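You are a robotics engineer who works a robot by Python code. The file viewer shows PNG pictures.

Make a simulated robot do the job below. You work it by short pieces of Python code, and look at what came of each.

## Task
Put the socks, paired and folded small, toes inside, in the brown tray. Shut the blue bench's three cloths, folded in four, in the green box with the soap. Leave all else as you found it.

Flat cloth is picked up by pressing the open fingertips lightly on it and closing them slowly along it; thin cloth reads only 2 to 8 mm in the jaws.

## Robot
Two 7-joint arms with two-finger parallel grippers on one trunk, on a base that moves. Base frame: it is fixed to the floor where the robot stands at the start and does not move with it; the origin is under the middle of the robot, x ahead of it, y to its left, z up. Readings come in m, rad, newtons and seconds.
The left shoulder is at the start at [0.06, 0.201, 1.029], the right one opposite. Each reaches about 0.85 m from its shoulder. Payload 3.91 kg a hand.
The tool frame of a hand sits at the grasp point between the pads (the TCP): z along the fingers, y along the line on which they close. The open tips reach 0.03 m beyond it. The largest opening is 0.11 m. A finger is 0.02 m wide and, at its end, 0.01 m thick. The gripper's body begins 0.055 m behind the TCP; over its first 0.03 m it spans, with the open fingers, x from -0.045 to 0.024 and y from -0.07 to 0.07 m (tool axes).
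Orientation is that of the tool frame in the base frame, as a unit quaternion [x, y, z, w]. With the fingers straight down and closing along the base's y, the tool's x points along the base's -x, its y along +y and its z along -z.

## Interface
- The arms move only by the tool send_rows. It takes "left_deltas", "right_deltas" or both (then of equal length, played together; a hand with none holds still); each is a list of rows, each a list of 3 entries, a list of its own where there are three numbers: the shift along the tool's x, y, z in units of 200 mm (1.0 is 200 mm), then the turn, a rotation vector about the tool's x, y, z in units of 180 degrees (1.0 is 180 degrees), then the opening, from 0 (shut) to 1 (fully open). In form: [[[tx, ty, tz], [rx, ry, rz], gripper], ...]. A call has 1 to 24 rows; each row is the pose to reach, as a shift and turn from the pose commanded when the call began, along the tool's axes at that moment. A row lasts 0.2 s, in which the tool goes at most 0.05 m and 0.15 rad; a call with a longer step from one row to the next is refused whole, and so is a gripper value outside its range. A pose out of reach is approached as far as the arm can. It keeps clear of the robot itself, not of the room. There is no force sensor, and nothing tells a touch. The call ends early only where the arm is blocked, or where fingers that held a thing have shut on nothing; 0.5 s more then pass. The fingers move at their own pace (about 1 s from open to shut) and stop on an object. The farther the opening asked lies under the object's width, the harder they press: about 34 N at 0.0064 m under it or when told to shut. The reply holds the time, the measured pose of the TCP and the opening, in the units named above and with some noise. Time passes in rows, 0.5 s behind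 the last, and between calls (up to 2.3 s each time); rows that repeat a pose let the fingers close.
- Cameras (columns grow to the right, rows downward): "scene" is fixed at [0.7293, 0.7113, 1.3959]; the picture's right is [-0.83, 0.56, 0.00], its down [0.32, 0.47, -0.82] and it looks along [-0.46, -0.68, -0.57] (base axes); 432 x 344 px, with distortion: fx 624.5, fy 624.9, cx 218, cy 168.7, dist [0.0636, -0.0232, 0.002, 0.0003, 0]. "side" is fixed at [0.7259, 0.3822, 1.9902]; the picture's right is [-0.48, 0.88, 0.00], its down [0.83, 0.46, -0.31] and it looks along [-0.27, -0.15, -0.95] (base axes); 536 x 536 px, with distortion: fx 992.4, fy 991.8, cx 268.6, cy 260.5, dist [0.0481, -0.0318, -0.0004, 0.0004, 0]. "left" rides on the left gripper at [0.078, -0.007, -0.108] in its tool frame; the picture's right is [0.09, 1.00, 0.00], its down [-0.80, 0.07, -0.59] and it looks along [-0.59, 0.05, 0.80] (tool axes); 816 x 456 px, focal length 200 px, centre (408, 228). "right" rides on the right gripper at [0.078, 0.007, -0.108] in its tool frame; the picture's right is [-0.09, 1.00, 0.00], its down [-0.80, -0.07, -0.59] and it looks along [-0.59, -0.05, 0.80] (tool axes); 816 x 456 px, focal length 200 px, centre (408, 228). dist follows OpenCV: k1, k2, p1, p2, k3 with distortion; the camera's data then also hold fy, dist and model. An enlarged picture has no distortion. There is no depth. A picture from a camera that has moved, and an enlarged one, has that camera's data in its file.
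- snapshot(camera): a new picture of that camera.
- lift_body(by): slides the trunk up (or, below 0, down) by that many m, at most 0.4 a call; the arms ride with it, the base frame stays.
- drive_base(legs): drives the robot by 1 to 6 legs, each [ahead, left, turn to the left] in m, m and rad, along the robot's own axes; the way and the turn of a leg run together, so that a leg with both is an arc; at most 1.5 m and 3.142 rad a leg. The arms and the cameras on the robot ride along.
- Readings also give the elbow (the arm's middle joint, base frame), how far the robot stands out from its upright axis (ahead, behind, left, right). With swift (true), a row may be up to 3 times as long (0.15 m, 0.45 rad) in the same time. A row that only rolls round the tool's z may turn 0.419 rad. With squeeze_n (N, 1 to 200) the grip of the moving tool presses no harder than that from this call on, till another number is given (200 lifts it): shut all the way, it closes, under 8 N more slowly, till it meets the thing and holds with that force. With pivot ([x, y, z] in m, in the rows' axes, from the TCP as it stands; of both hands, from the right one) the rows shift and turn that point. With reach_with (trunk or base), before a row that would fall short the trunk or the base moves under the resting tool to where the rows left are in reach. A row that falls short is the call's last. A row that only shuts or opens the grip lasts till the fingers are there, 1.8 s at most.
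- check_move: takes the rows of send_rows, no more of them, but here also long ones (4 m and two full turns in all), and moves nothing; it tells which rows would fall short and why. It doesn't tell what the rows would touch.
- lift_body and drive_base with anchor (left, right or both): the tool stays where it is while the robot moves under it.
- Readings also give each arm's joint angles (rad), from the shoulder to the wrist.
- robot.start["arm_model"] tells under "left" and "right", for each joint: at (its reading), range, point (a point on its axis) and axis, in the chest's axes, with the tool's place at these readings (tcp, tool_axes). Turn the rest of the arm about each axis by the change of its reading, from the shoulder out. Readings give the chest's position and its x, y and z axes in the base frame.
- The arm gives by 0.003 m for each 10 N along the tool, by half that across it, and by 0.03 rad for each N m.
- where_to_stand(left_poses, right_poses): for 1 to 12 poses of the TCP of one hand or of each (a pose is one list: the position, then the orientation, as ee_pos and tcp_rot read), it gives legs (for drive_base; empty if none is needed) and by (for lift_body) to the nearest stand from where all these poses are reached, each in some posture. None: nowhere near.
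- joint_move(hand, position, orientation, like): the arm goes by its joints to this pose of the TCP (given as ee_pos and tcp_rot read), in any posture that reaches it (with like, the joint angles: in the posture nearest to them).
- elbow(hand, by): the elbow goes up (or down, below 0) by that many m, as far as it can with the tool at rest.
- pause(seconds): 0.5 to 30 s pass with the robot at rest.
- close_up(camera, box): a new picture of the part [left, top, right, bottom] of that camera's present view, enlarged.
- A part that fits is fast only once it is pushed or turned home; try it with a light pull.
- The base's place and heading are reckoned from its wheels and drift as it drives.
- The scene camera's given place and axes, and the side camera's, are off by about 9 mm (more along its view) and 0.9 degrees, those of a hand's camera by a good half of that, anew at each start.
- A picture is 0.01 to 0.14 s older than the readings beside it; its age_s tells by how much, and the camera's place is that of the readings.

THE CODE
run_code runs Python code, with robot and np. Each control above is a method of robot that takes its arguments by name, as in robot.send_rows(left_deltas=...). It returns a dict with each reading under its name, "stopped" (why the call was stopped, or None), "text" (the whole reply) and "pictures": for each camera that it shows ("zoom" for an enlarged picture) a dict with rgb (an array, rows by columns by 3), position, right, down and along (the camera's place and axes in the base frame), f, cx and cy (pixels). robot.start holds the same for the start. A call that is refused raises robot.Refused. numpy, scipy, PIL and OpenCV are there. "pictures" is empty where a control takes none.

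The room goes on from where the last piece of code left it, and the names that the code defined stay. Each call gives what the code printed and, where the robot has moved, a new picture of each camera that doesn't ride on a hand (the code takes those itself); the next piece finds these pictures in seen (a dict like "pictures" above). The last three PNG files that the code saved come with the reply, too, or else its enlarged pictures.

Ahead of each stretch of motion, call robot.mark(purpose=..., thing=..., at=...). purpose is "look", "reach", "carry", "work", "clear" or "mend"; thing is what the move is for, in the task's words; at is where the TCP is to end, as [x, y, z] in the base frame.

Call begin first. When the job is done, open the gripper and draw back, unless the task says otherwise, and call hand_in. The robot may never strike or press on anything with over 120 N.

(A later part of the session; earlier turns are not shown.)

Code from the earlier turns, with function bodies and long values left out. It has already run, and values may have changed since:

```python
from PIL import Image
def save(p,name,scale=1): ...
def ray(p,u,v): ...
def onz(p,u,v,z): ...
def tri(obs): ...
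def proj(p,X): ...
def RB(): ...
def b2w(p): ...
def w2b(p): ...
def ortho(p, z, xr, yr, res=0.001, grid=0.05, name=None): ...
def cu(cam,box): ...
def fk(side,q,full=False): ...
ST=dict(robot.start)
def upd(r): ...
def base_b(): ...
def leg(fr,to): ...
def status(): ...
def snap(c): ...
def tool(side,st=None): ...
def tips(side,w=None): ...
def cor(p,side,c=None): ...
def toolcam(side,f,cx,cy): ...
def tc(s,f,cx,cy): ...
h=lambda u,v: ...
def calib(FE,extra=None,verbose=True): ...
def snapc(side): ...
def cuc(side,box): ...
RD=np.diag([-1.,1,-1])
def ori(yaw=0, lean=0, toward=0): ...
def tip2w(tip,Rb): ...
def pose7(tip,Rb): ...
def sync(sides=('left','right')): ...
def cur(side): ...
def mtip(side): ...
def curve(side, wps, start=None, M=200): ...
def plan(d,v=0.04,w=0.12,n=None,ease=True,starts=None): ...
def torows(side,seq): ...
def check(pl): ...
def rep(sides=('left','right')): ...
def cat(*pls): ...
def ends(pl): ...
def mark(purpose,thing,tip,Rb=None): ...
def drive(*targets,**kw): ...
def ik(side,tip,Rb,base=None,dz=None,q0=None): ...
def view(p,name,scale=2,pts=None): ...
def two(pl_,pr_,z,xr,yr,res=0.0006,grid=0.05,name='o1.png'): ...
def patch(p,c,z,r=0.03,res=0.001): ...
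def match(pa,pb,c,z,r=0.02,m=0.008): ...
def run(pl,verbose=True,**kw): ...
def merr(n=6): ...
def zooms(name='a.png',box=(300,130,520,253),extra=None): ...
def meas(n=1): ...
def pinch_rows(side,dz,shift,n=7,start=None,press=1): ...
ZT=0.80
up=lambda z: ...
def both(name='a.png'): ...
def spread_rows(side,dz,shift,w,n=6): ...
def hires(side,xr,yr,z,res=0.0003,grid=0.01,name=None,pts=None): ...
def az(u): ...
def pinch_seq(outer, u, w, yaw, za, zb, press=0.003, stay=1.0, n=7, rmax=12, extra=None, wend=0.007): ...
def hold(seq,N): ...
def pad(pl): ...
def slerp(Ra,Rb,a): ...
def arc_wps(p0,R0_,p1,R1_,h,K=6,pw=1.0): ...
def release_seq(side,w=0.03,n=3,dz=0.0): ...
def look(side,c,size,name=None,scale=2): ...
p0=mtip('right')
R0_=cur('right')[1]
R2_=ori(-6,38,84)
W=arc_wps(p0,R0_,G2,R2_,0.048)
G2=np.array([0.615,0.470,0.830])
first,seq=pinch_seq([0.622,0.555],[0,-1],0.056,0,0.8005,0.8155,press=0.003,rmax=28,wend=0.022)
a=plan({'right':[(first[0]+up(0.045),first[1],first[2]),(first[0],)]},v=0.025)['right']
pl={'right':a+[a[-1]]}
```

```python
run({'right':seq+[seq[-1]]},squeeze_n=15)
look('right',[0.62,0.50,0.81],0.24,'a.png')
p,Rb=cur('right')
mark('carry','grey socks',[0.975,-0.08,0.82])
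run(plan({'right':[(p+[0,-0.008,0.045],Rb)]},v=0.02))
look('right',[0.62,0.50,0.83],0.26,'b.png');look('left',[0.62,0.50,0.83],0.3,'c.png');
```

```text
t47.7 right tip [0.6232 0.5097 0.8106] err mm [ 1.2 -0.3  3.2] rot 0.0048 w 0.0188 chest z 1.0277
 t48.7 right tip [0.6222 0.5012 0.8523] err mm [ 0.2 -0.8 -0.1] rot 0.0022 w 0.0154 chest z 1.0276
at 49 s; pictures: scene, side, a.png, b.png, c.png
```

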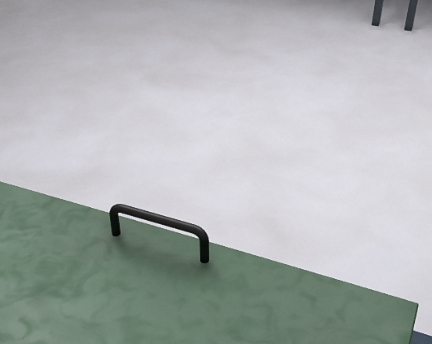

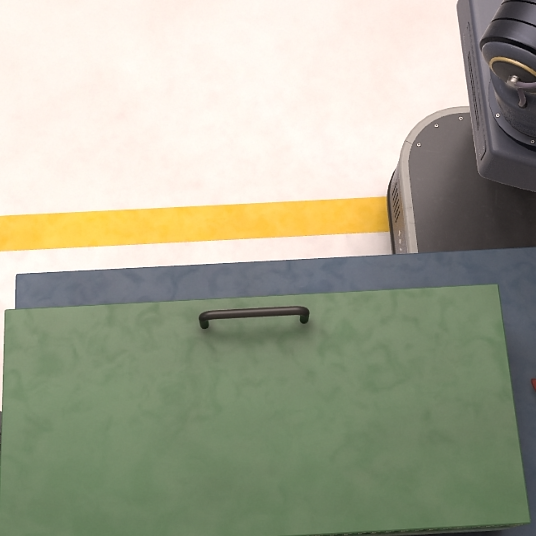

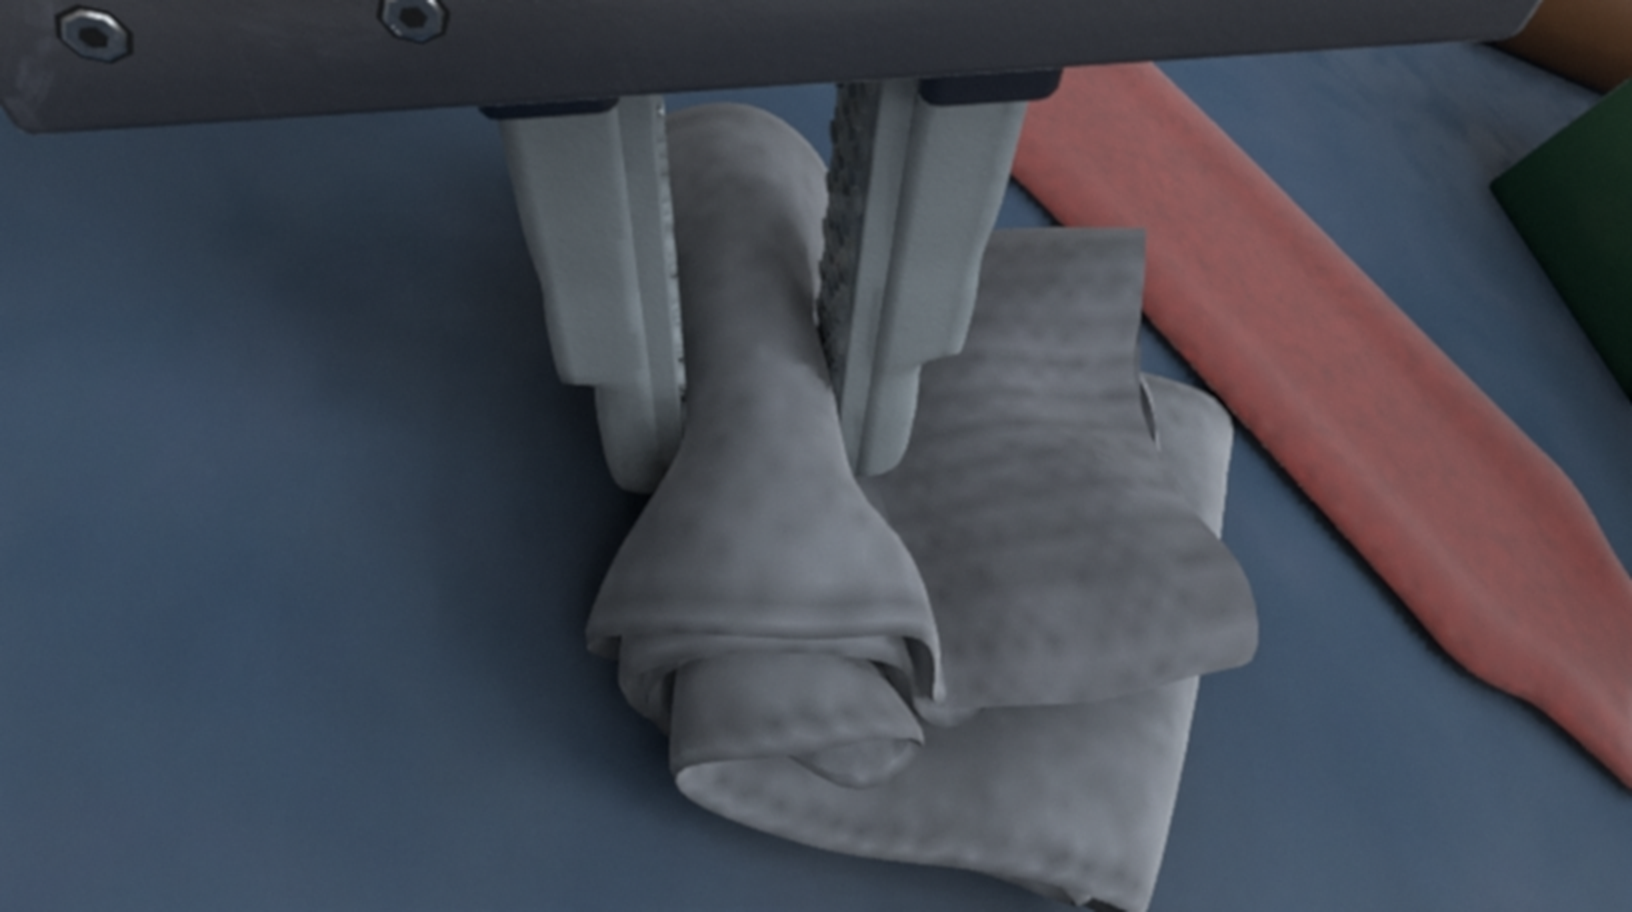

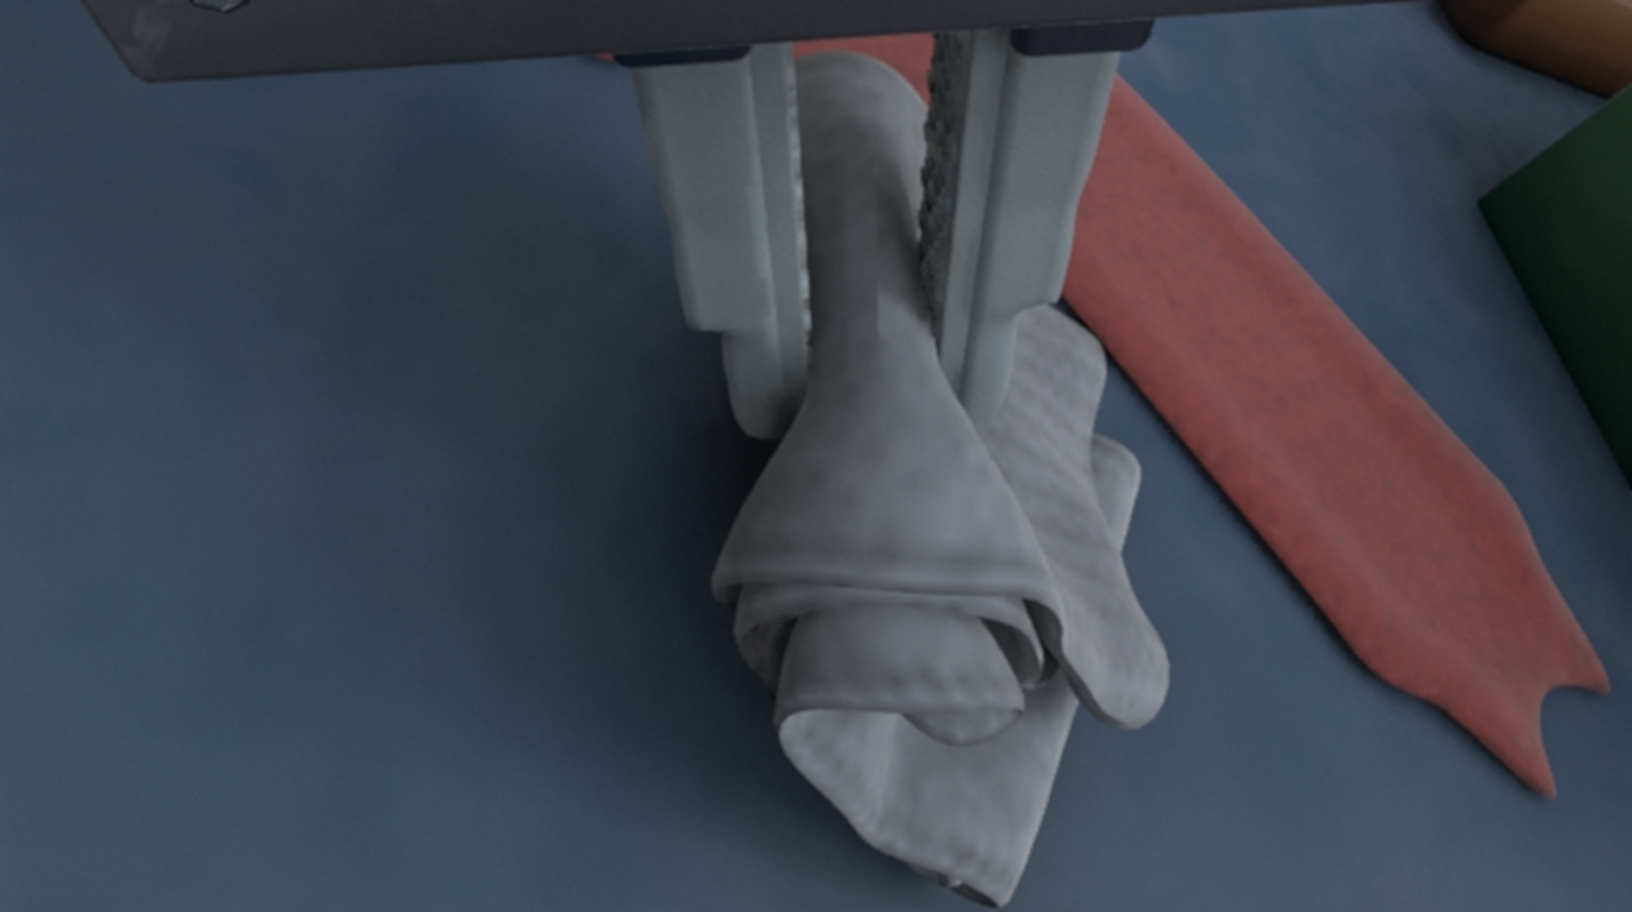

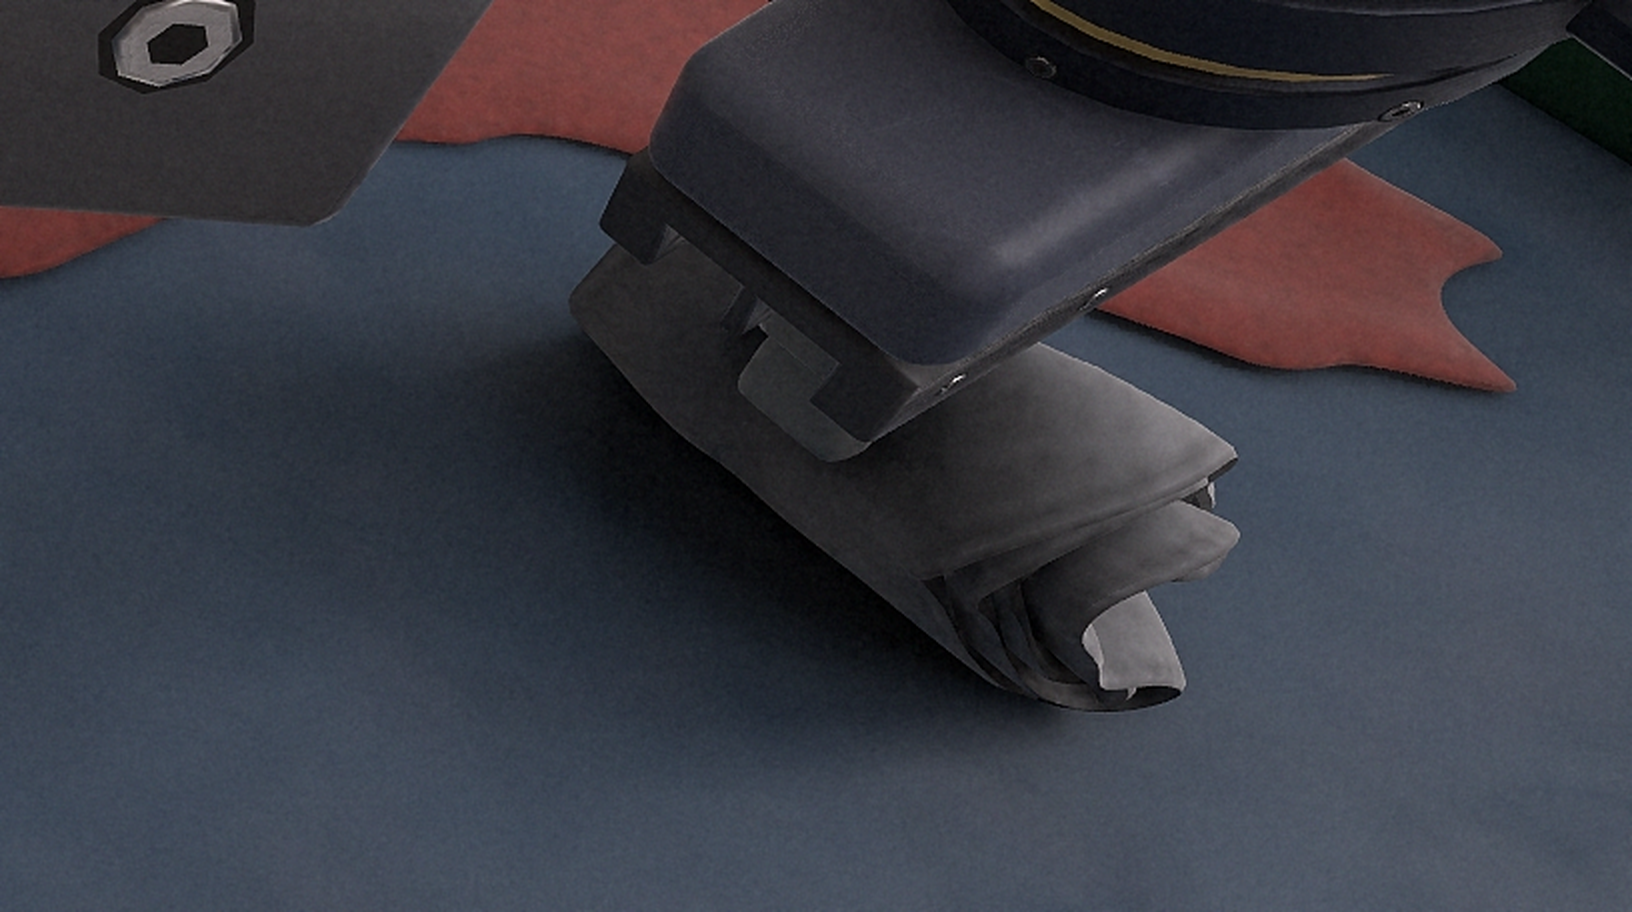

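```python
r=upd(robot.lift_body(by=0.105));status()
drive([0.338,0.495,0])
l,r=snapc('left'),snapc('right');view(l,'left.png');view(r,'right.png')
p,Rb=cur('right');print(p,Rb[:,2])
Rt=ori(0,14,0)@RD.T@ori(0,25,-90)
print(ik('right',[0.975,-0.07,0.815],Rt),ik('right',[0.975,-0.13,0.90],Rt))
```

```text
t 53.5 stopped None base [ 0.1978  0.4845 -0.0028] chest z 1.1328
  left [0.6214 0.8695 1.134 ] w 0.042 q [0.152, 0.222, -0.14, 1.587, -0.325, 1.253, -0.717] elb [0.3293 0.8092 1.439 ]
  right [0.6232 0.5141 0.984 ] w 0.0154 q [-0.942, 1.068, -0.372, 1.459, -0.29, 1.189, 0.852] elb [0.4298 0.4521 1.368 ]
t 55.2 stopped None base [ 0.3394  0.4974 -0.0018] chest z 1.1328
  left [0.7619 0.881  1.1343] w 0.042 q [0.154, 0.218, -0.14, 1.587, -0.325, 1.251, -0.717] elb [0.4691 0.8199 1.439 ]
  right [0.7643 0.5255 0.9841] w 0.0154 q [-0.942, 1.068, -0.372, 1.457, -0.29, 1.19, 0.852] elb [0.571  0.4632 1.368 ]
[0.7642 0.5126 0.957 ] [-0.0025 -0.4276 -0.904 ]
(array([ 0.3755,  1.2428, -0.366 ,  0.7756, -0.4439,  0.6176, -0.09  ]), np.float64(3.837213929363763e-07), np.float64(1.0355887712601582e-06)) (array([ 0.4531,  1.1584, -0.3269,  0.5927, -0.3364,  0.8125, -0.3239]), np.float64(5.517694195407749e-07), np.float64(1.3374937976748834e-06))
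at 55 s; pictures: scene, side, left.png, right.png
```

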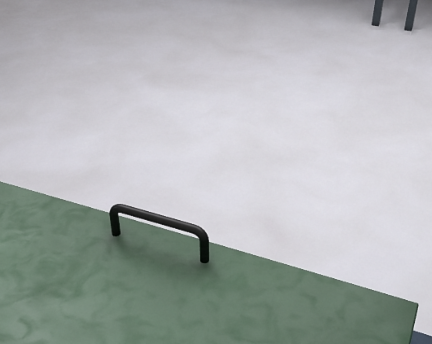

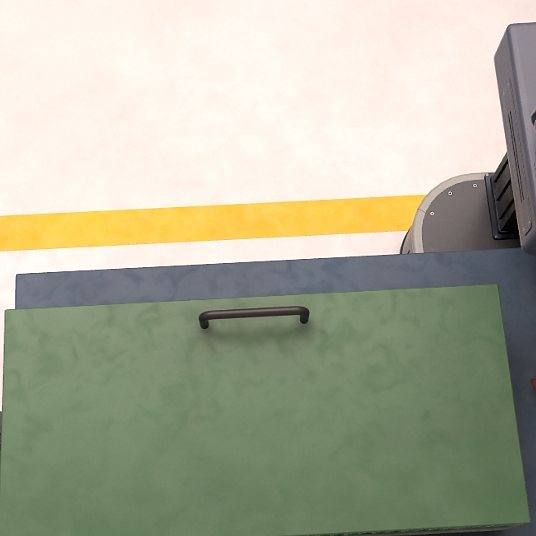

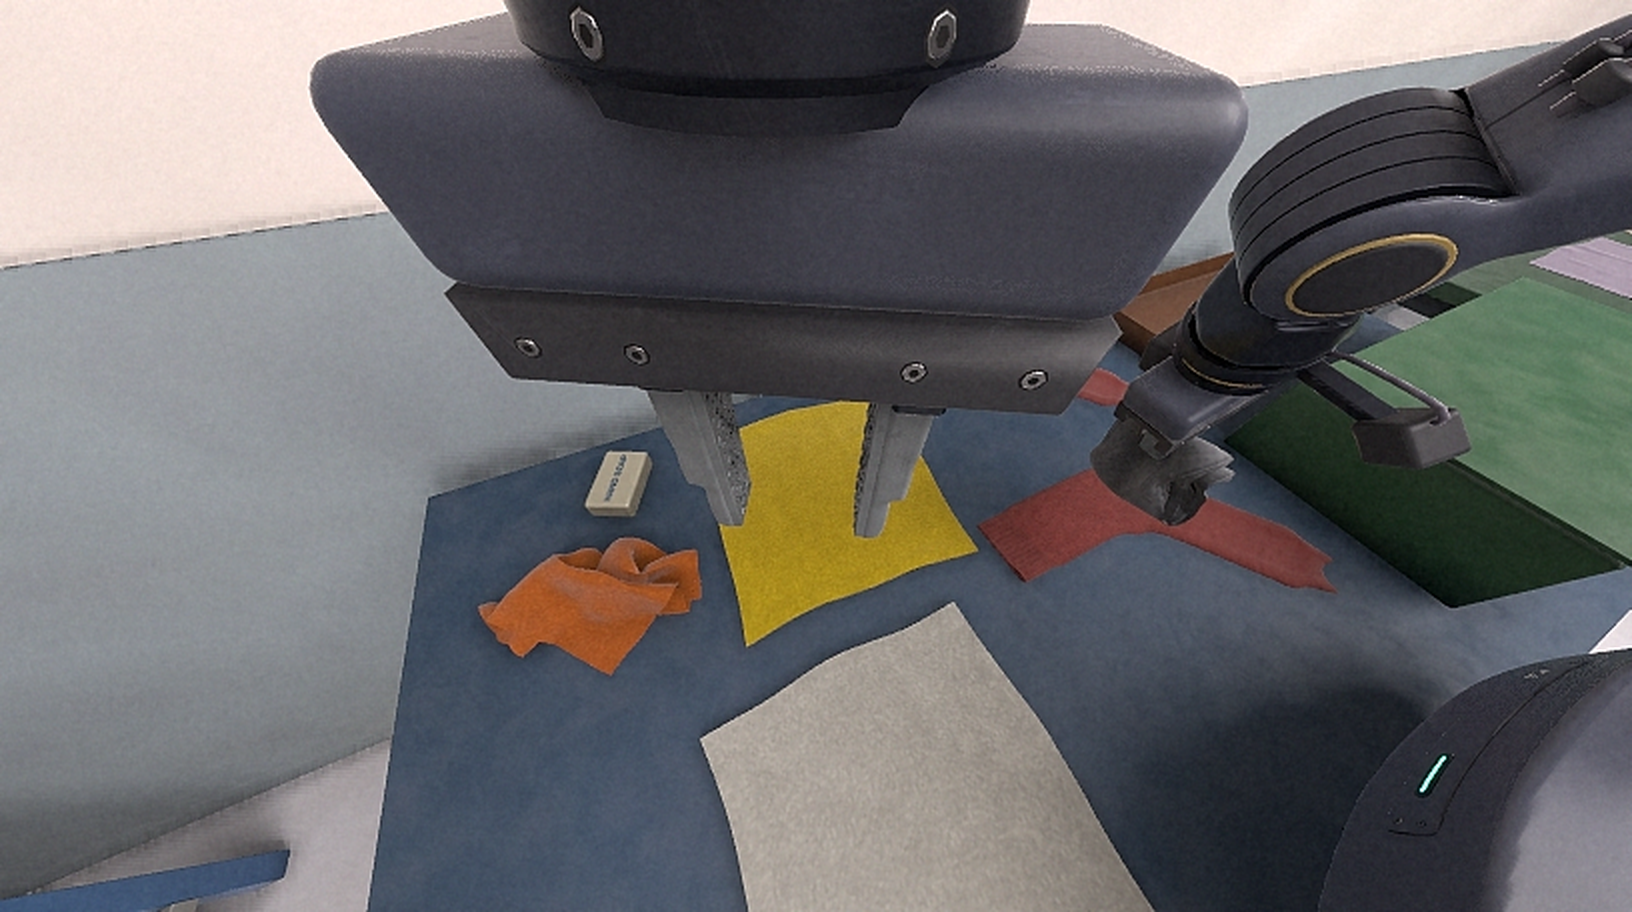

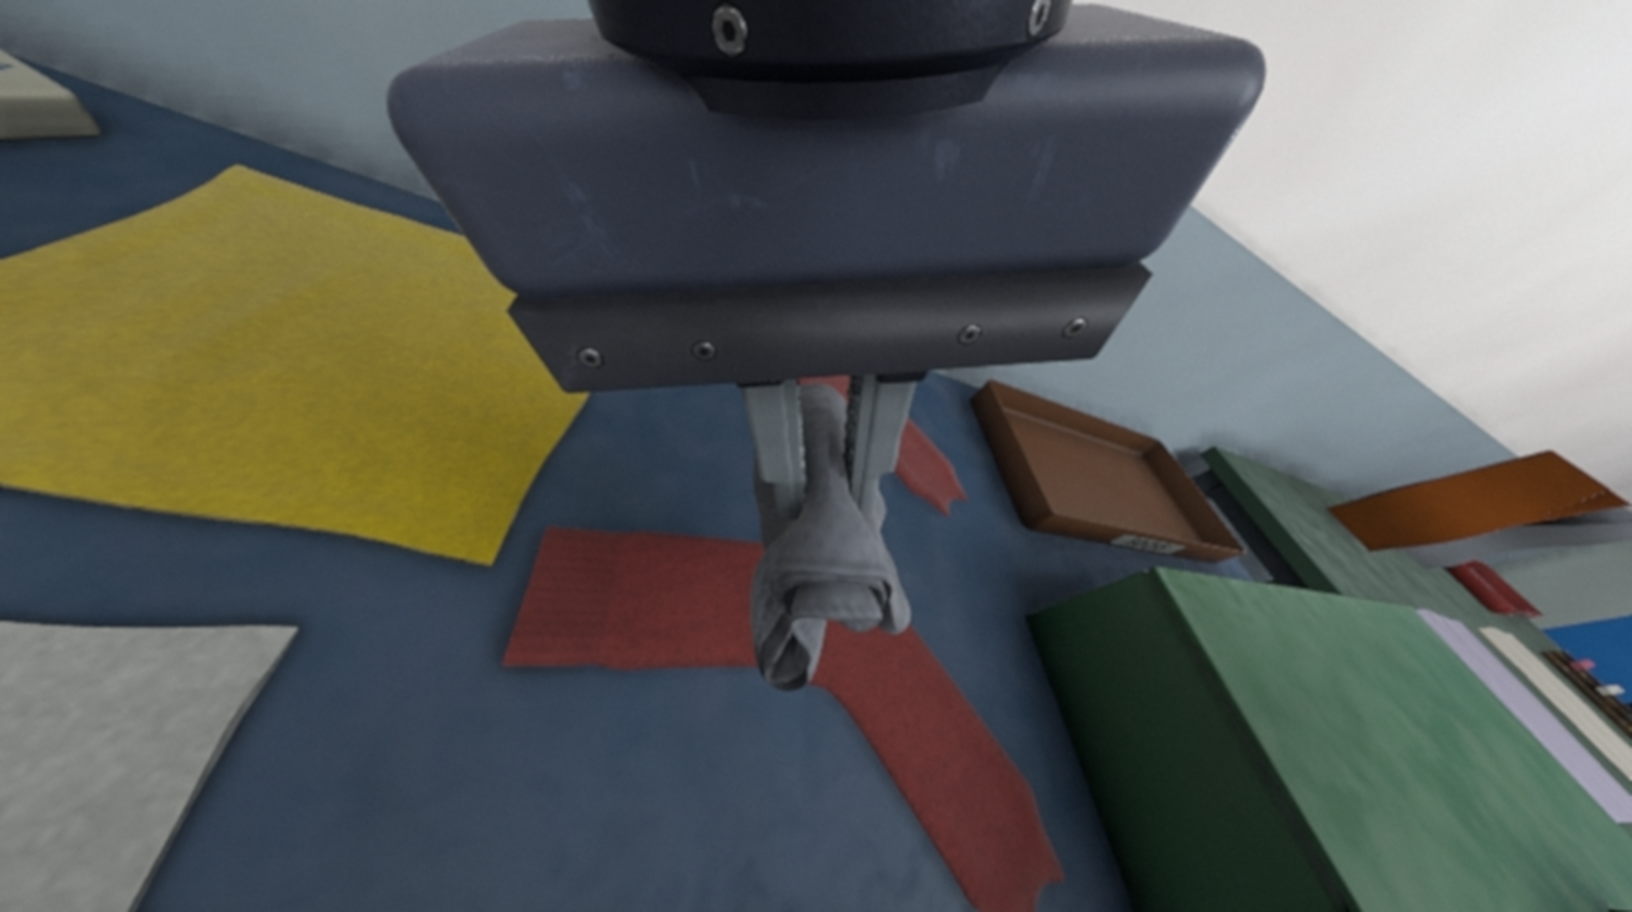

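```python
look('right',[0.87,-0.04,0.82],0.3,'c.png')
Rt=ori(0,11,0)@RD.T@ori(0,27,-90)
mark('carry','grey socks',[0.978,-0.07,0.816],Rt)
pl=plan({'right':[([0.92,0.29,0.962],slerp(Rb,Rt,0.5)),([0.975,0.0,0.95],Rt),([0.978,-0.125,0.915],Rt)]},v=0.04)
check(pl);run(pl)
l,r=snapc('left'),snapc('right');view(r,'right.png')
ortho(r,0.84,(0.74,1.14),(-0.32,0.25),0.0005,0.05,'o1.png');print(w2b(ST['right_elbow']))
```

```text
check 19 rows: every row is in reach
 t62.4 right tip [ 0.9785 -0.1243  0.9151] err mm [0.5 0.7 0.1] rot 0.0035 w 0.0154 chest z 1.1329
[0.6806 0.1322 1.22  ]
at 62 s; pictures: scene, side, c.png, right.png, o1.png
```

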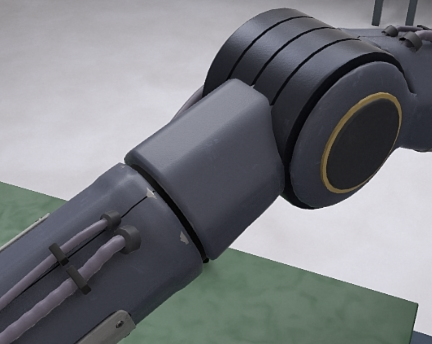

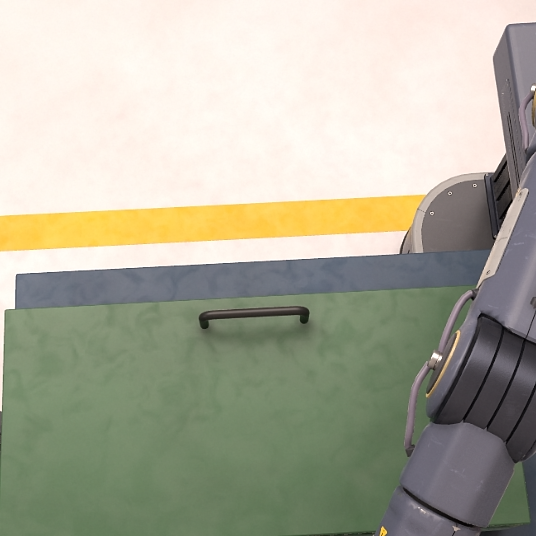

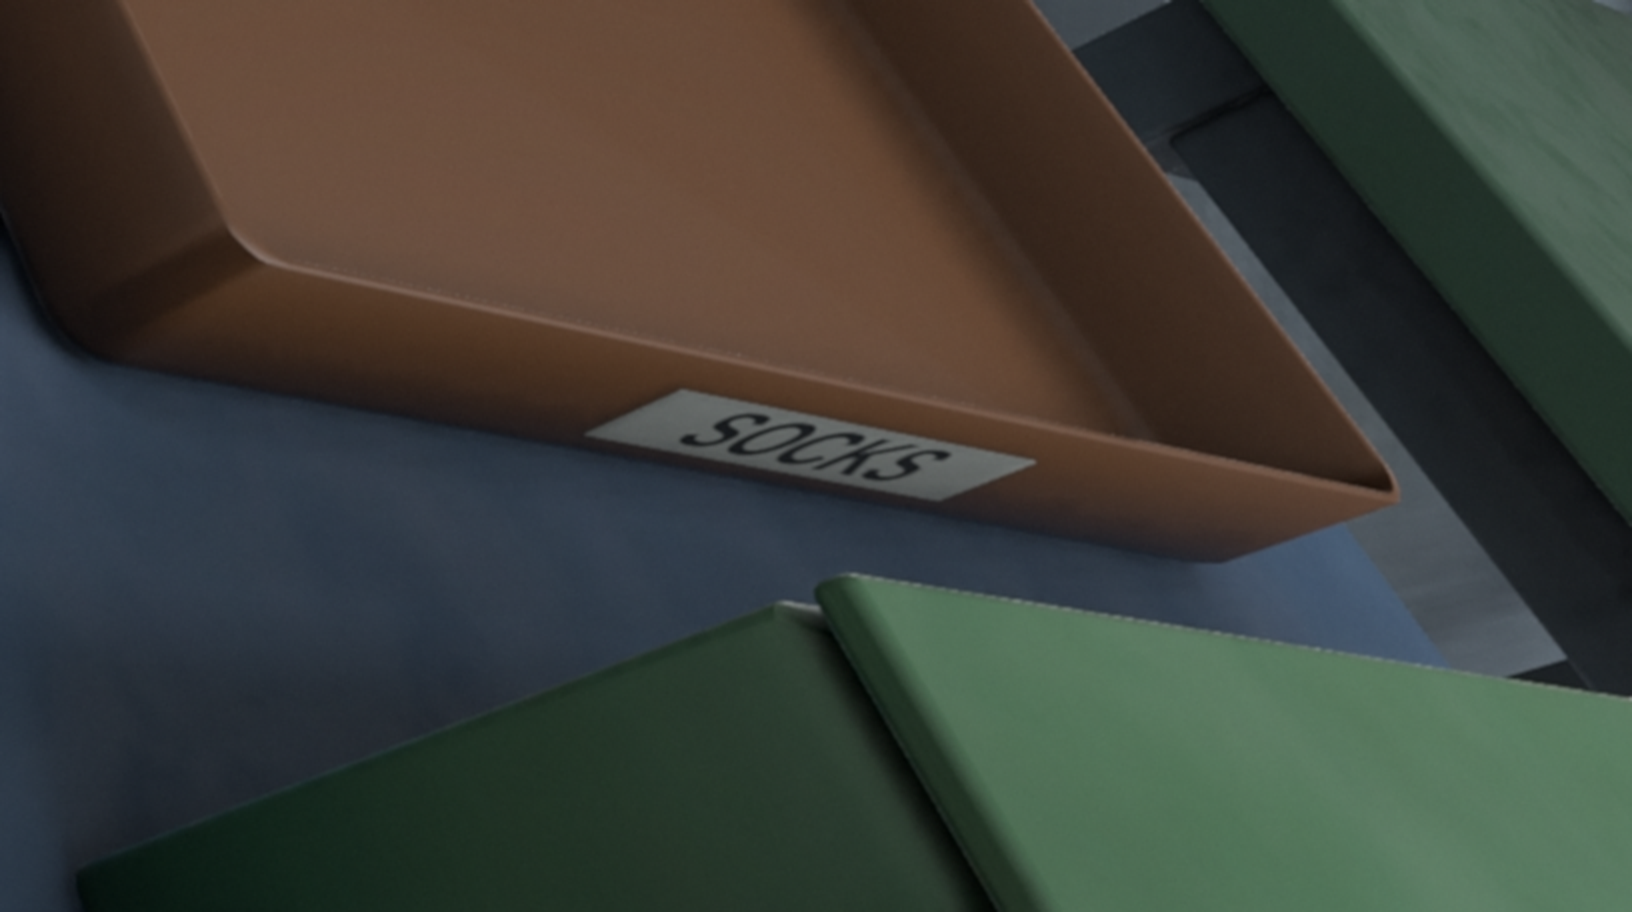

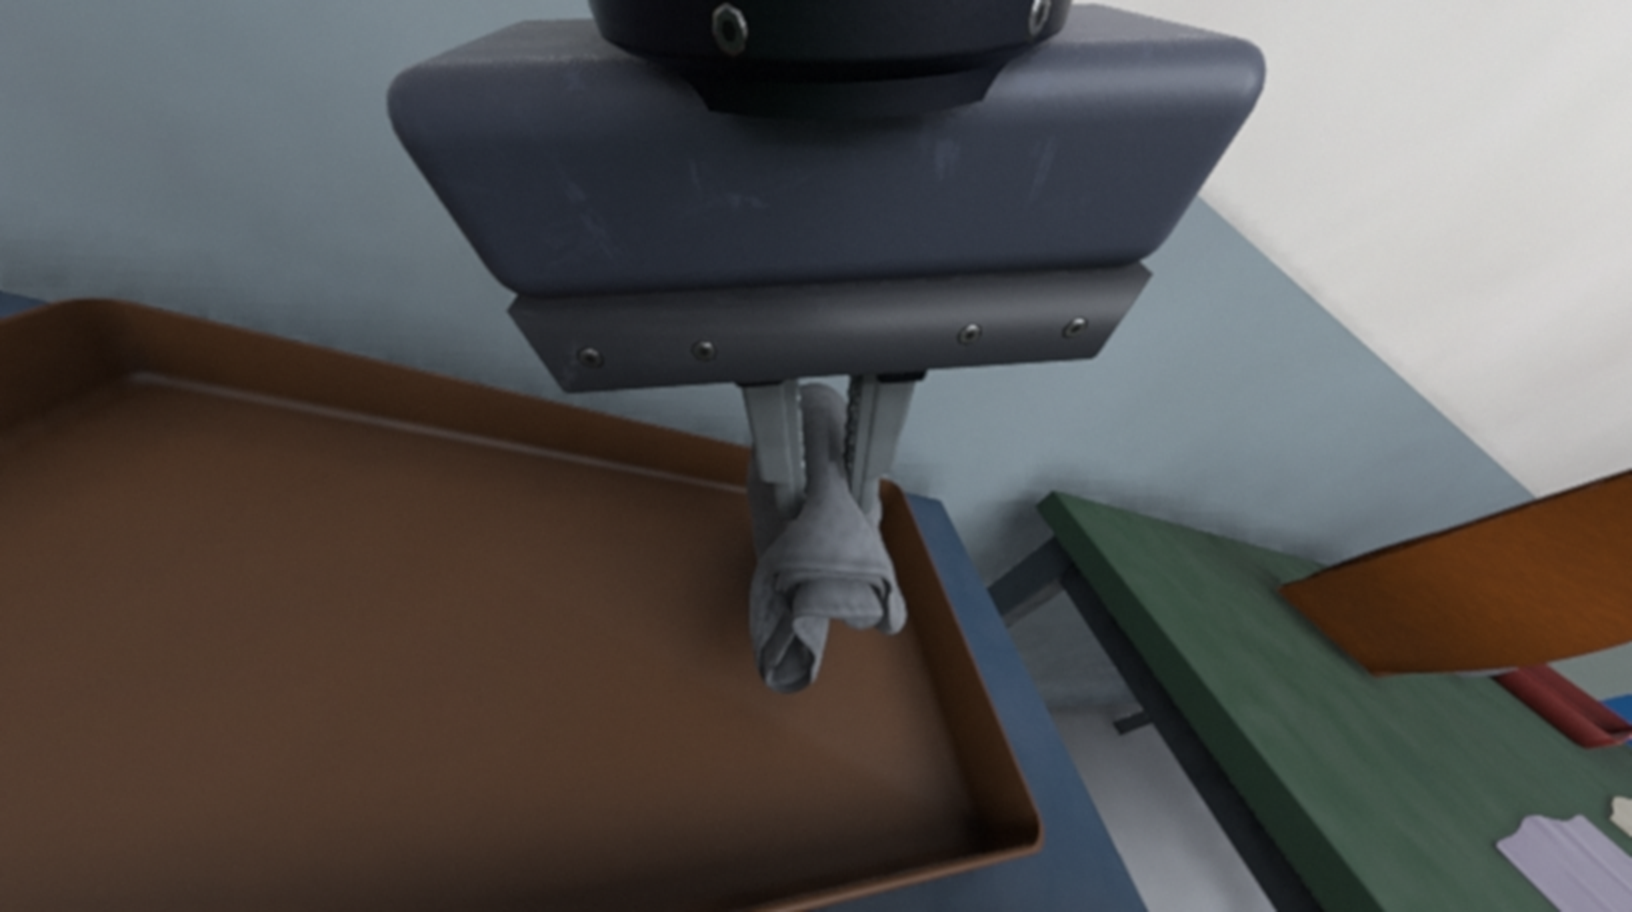

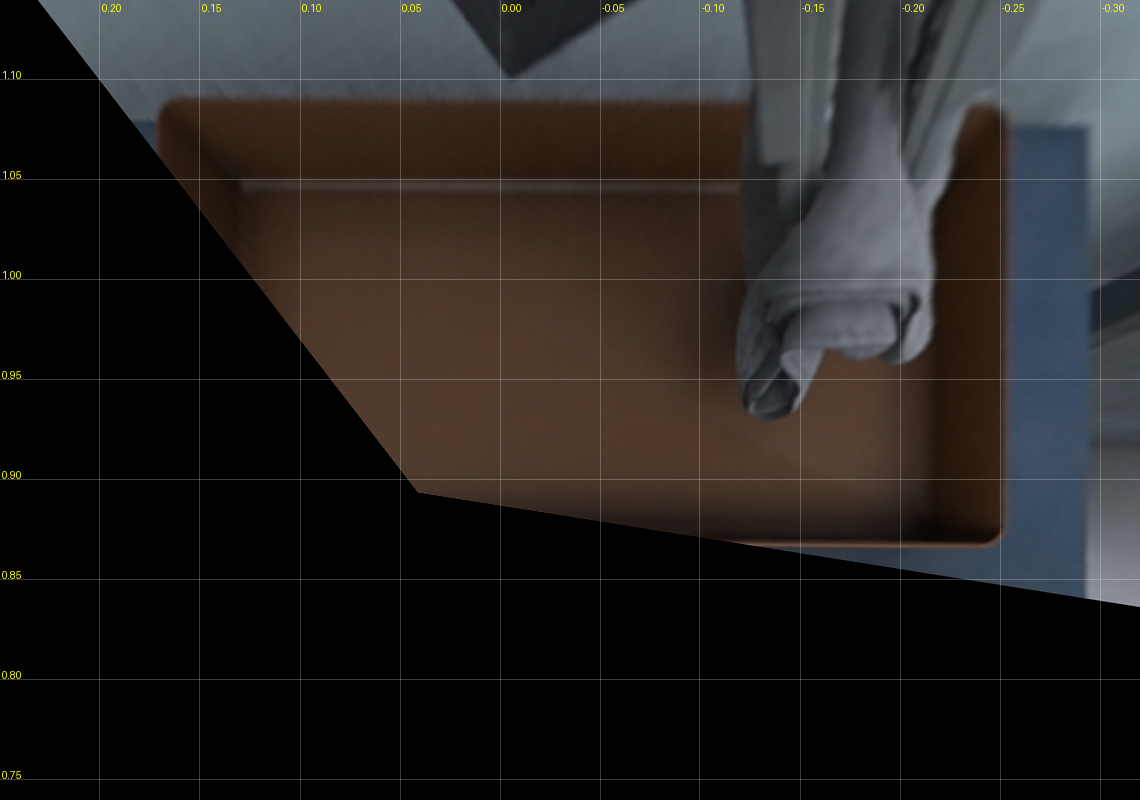

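```python
E=np.array([0.978,-0.075,0.818])
pl=plan({'right':[([0.978,-0.125,0.878],),([0.978,-0.106,0.843],),(E,)]},v=0.02)
run(pl)
look('right',[0.978,-0.11,0.815],0.26,'a.png')
mark('clear','grey socks',[0.97,-0.03,0.90])
a={'right':[(E+[0,0.002,0.001],Rt,0.03),(E+[0,0.004,0.003],Rt,0.04),(E+[0,0.006,0.004],Rt,0.042),(E+[0,0.006,0.004],Rt,0.042)]}
pl=cat(a,plan({'right':[(E-Rt[:,2]*0.045+[0,0.005,0],Rt),([0.965,-0.02,0.90],Rt)]},starts=ends(a),v=0.03))
run(pl,squeeze_n=200)
hires('right',(0.87,1.09),(-0.25,0.0),ZT+0.018,res=0.00025,name='o1.png')
look('right',[0.978,-0.11,0.815],0.3,'b.png');
```

```text
t64.8 right tip [ 0.9787 -0.0752  0.8201] err mm [ 0.7 -0.2  2.1] rot 0.0096 w 0.0156 chest z 1.133
 t67.1 right tip [ 0.9645 -0.0194  0.9003] err mm [-0.5  0.6  0.3] rot 0.0021 w 0.0416 chest z 1.1329
at 67 s; pictures: scene, side, a.png, o1.png, b.png
```

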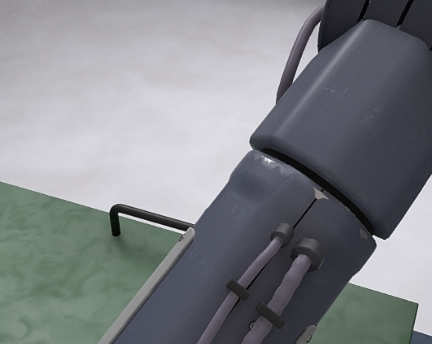

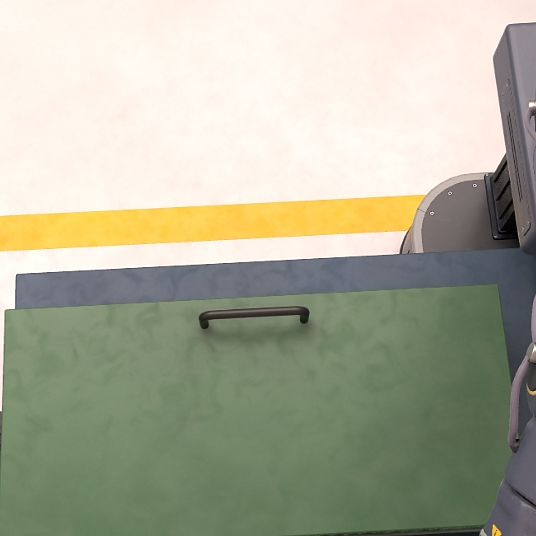

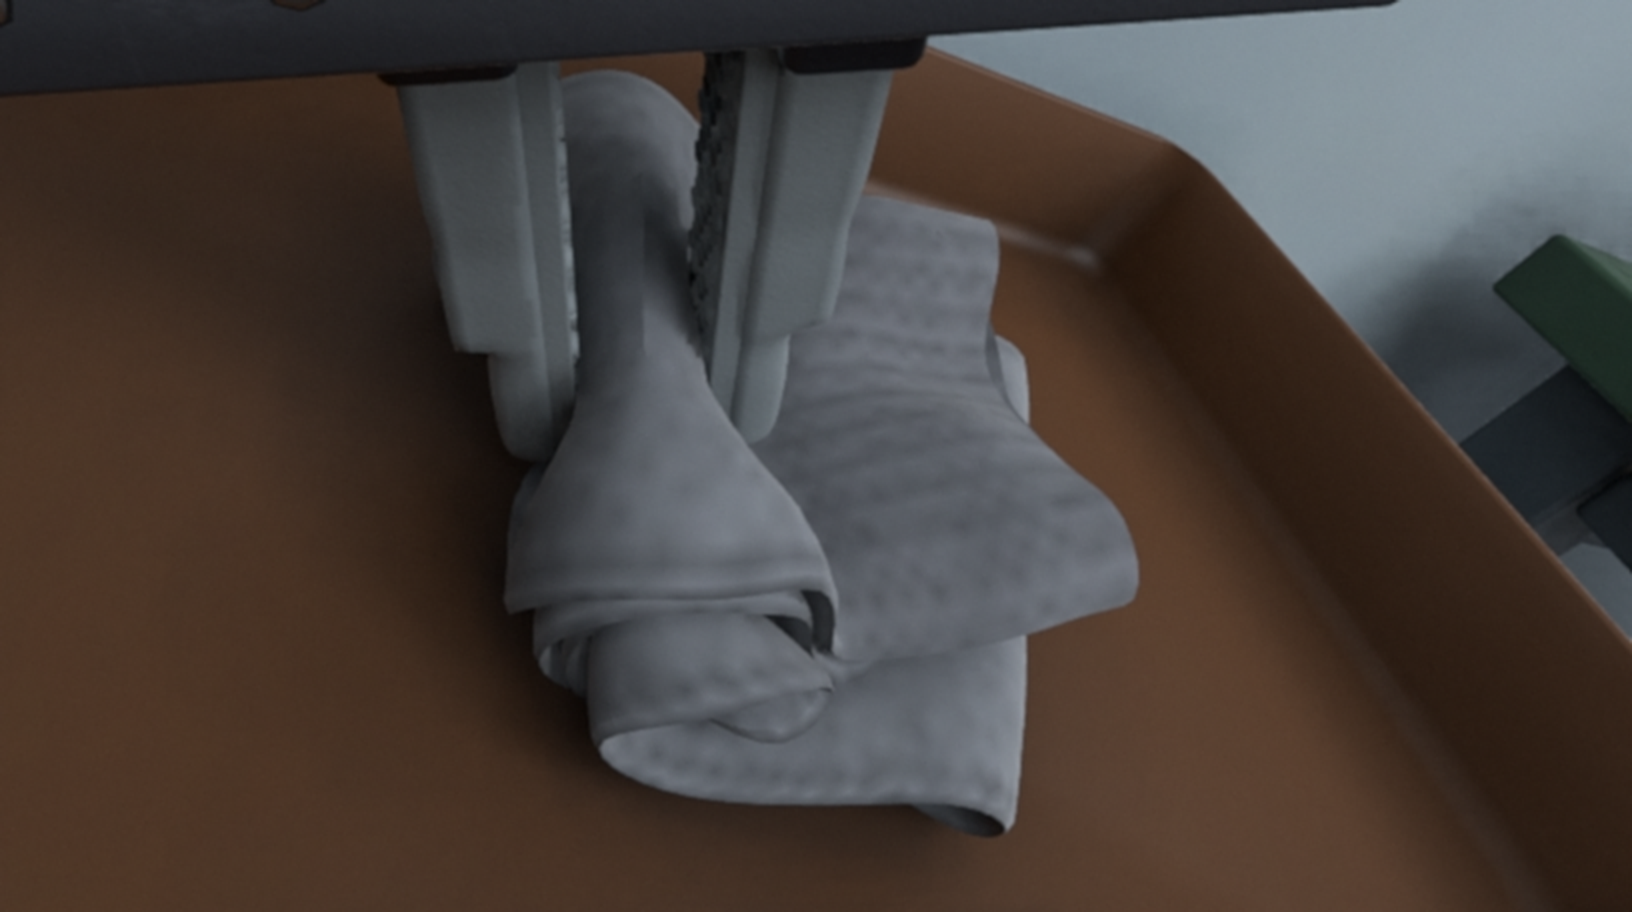

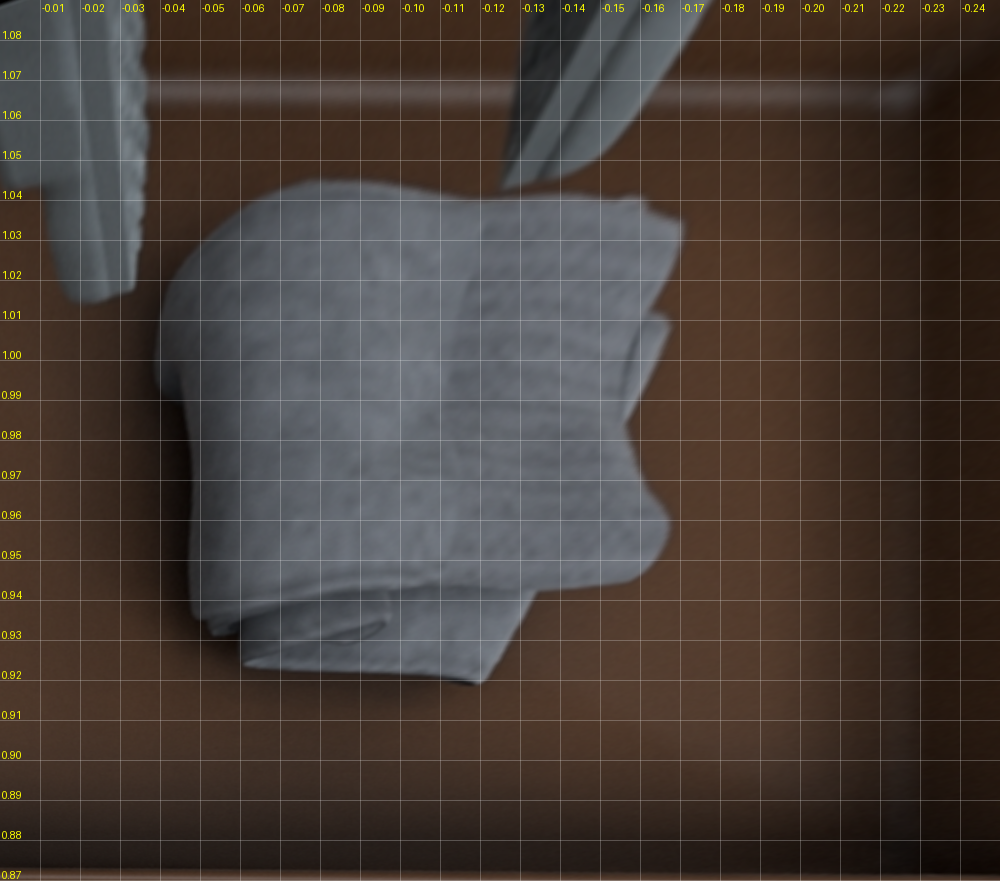

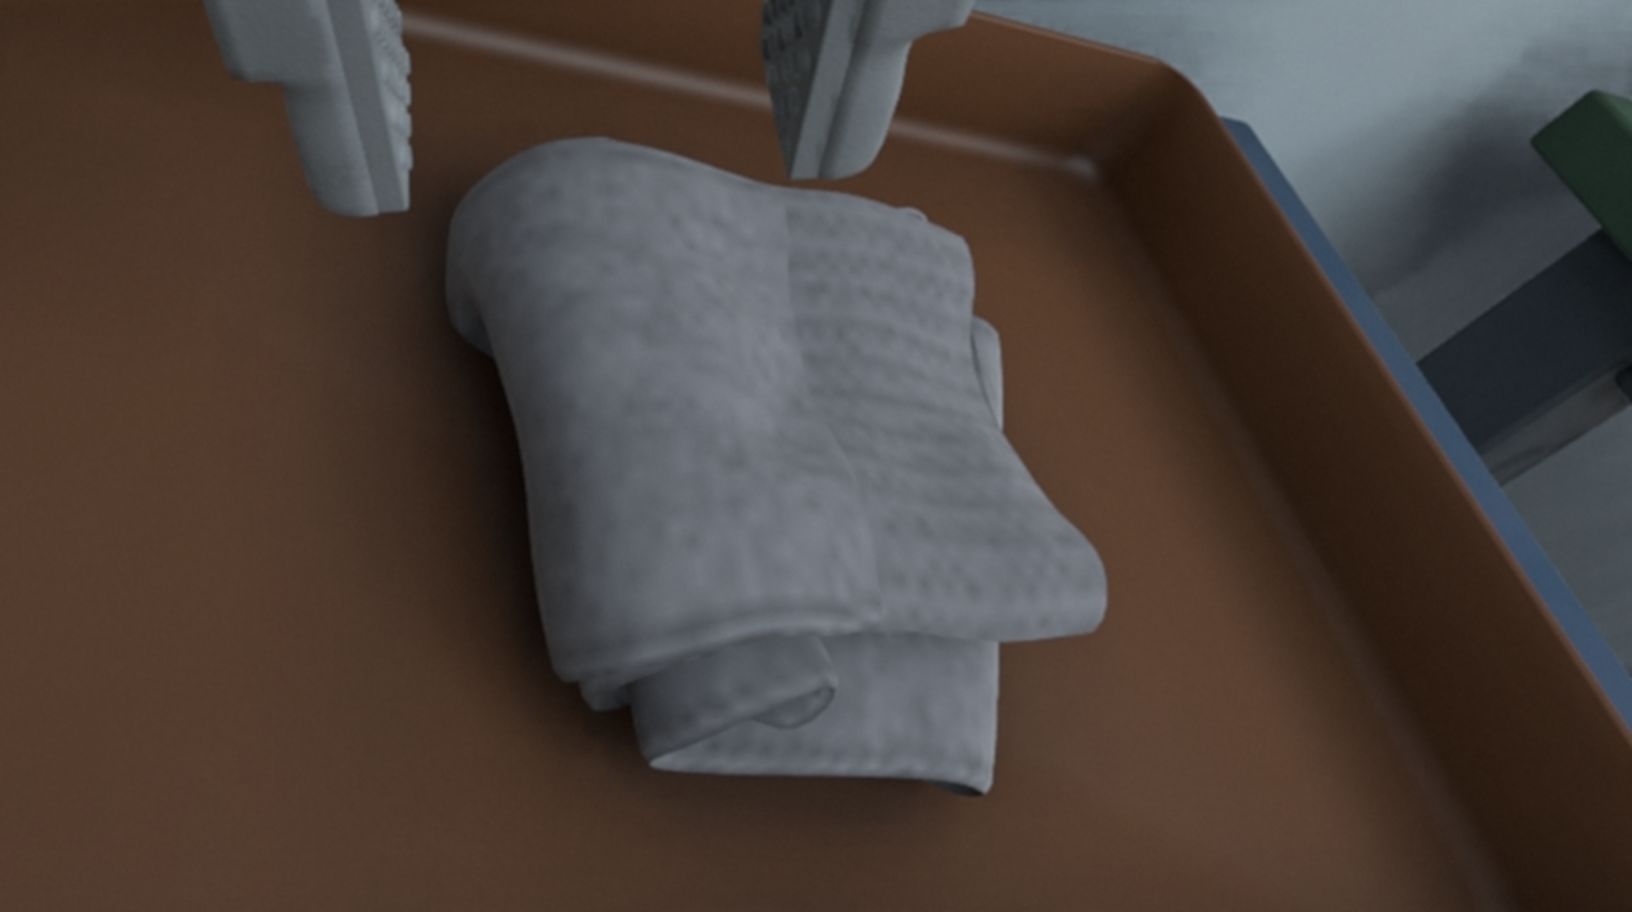

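```python
RL=ori(0,12);RR=ori(-54)
mark('reach','red sock',[1.05,0.575,ZT+0.09])
pl=plan({'right':[([0.94,0.14,0.935],slerp(cur('right')[1],RR,0.55),0.036),([0.905,0.29,ZT+0.09],RR,0.036)],
         'left':[([0.92,0.71,1.0],ori(-14,6),0.036),([1.045,0.58,ZT+0.09],RL,0.036)]},v=0.042)
check(pl);run(pl)
l,r=snapc('left'),snapc('right')
a=hires('left',(0.97,1.13),(0.50,0.66),ZT+0.003,res=0.0002);b=hires('right',(0.84,1.0),(0.21,0.37),ZT+0.003,res=0.0002)
def side_by(ims,name):
    M=Image.new('RGB',(sum(i.width+4 for i in ims),max(i.height for i in ims)));x=0
    for i in ims: M.paste(i,(x,0));x+=i.width+4
    M.save(name)
side_by([a,b],'a.png')
two(l,r,ZT+.003,(0.55,1.13),(0.2,0.7))
```

```text
check 13 rows: every row is in reach
 t70.9 right tip [0.9043 0.2899 0.8909] err mm [-0.7 -0.1  0.9] rot 0.0043 w 0.0356 chest z 1.1329
 t70.9 left tip [1.0448 0.58   0.891 ] err mm [-0.2 -0.   1. ] rot 0.0012 w 0.036 chest z 1.1329
at 71 s; pictures: scene, side, a.png, o1.png
```

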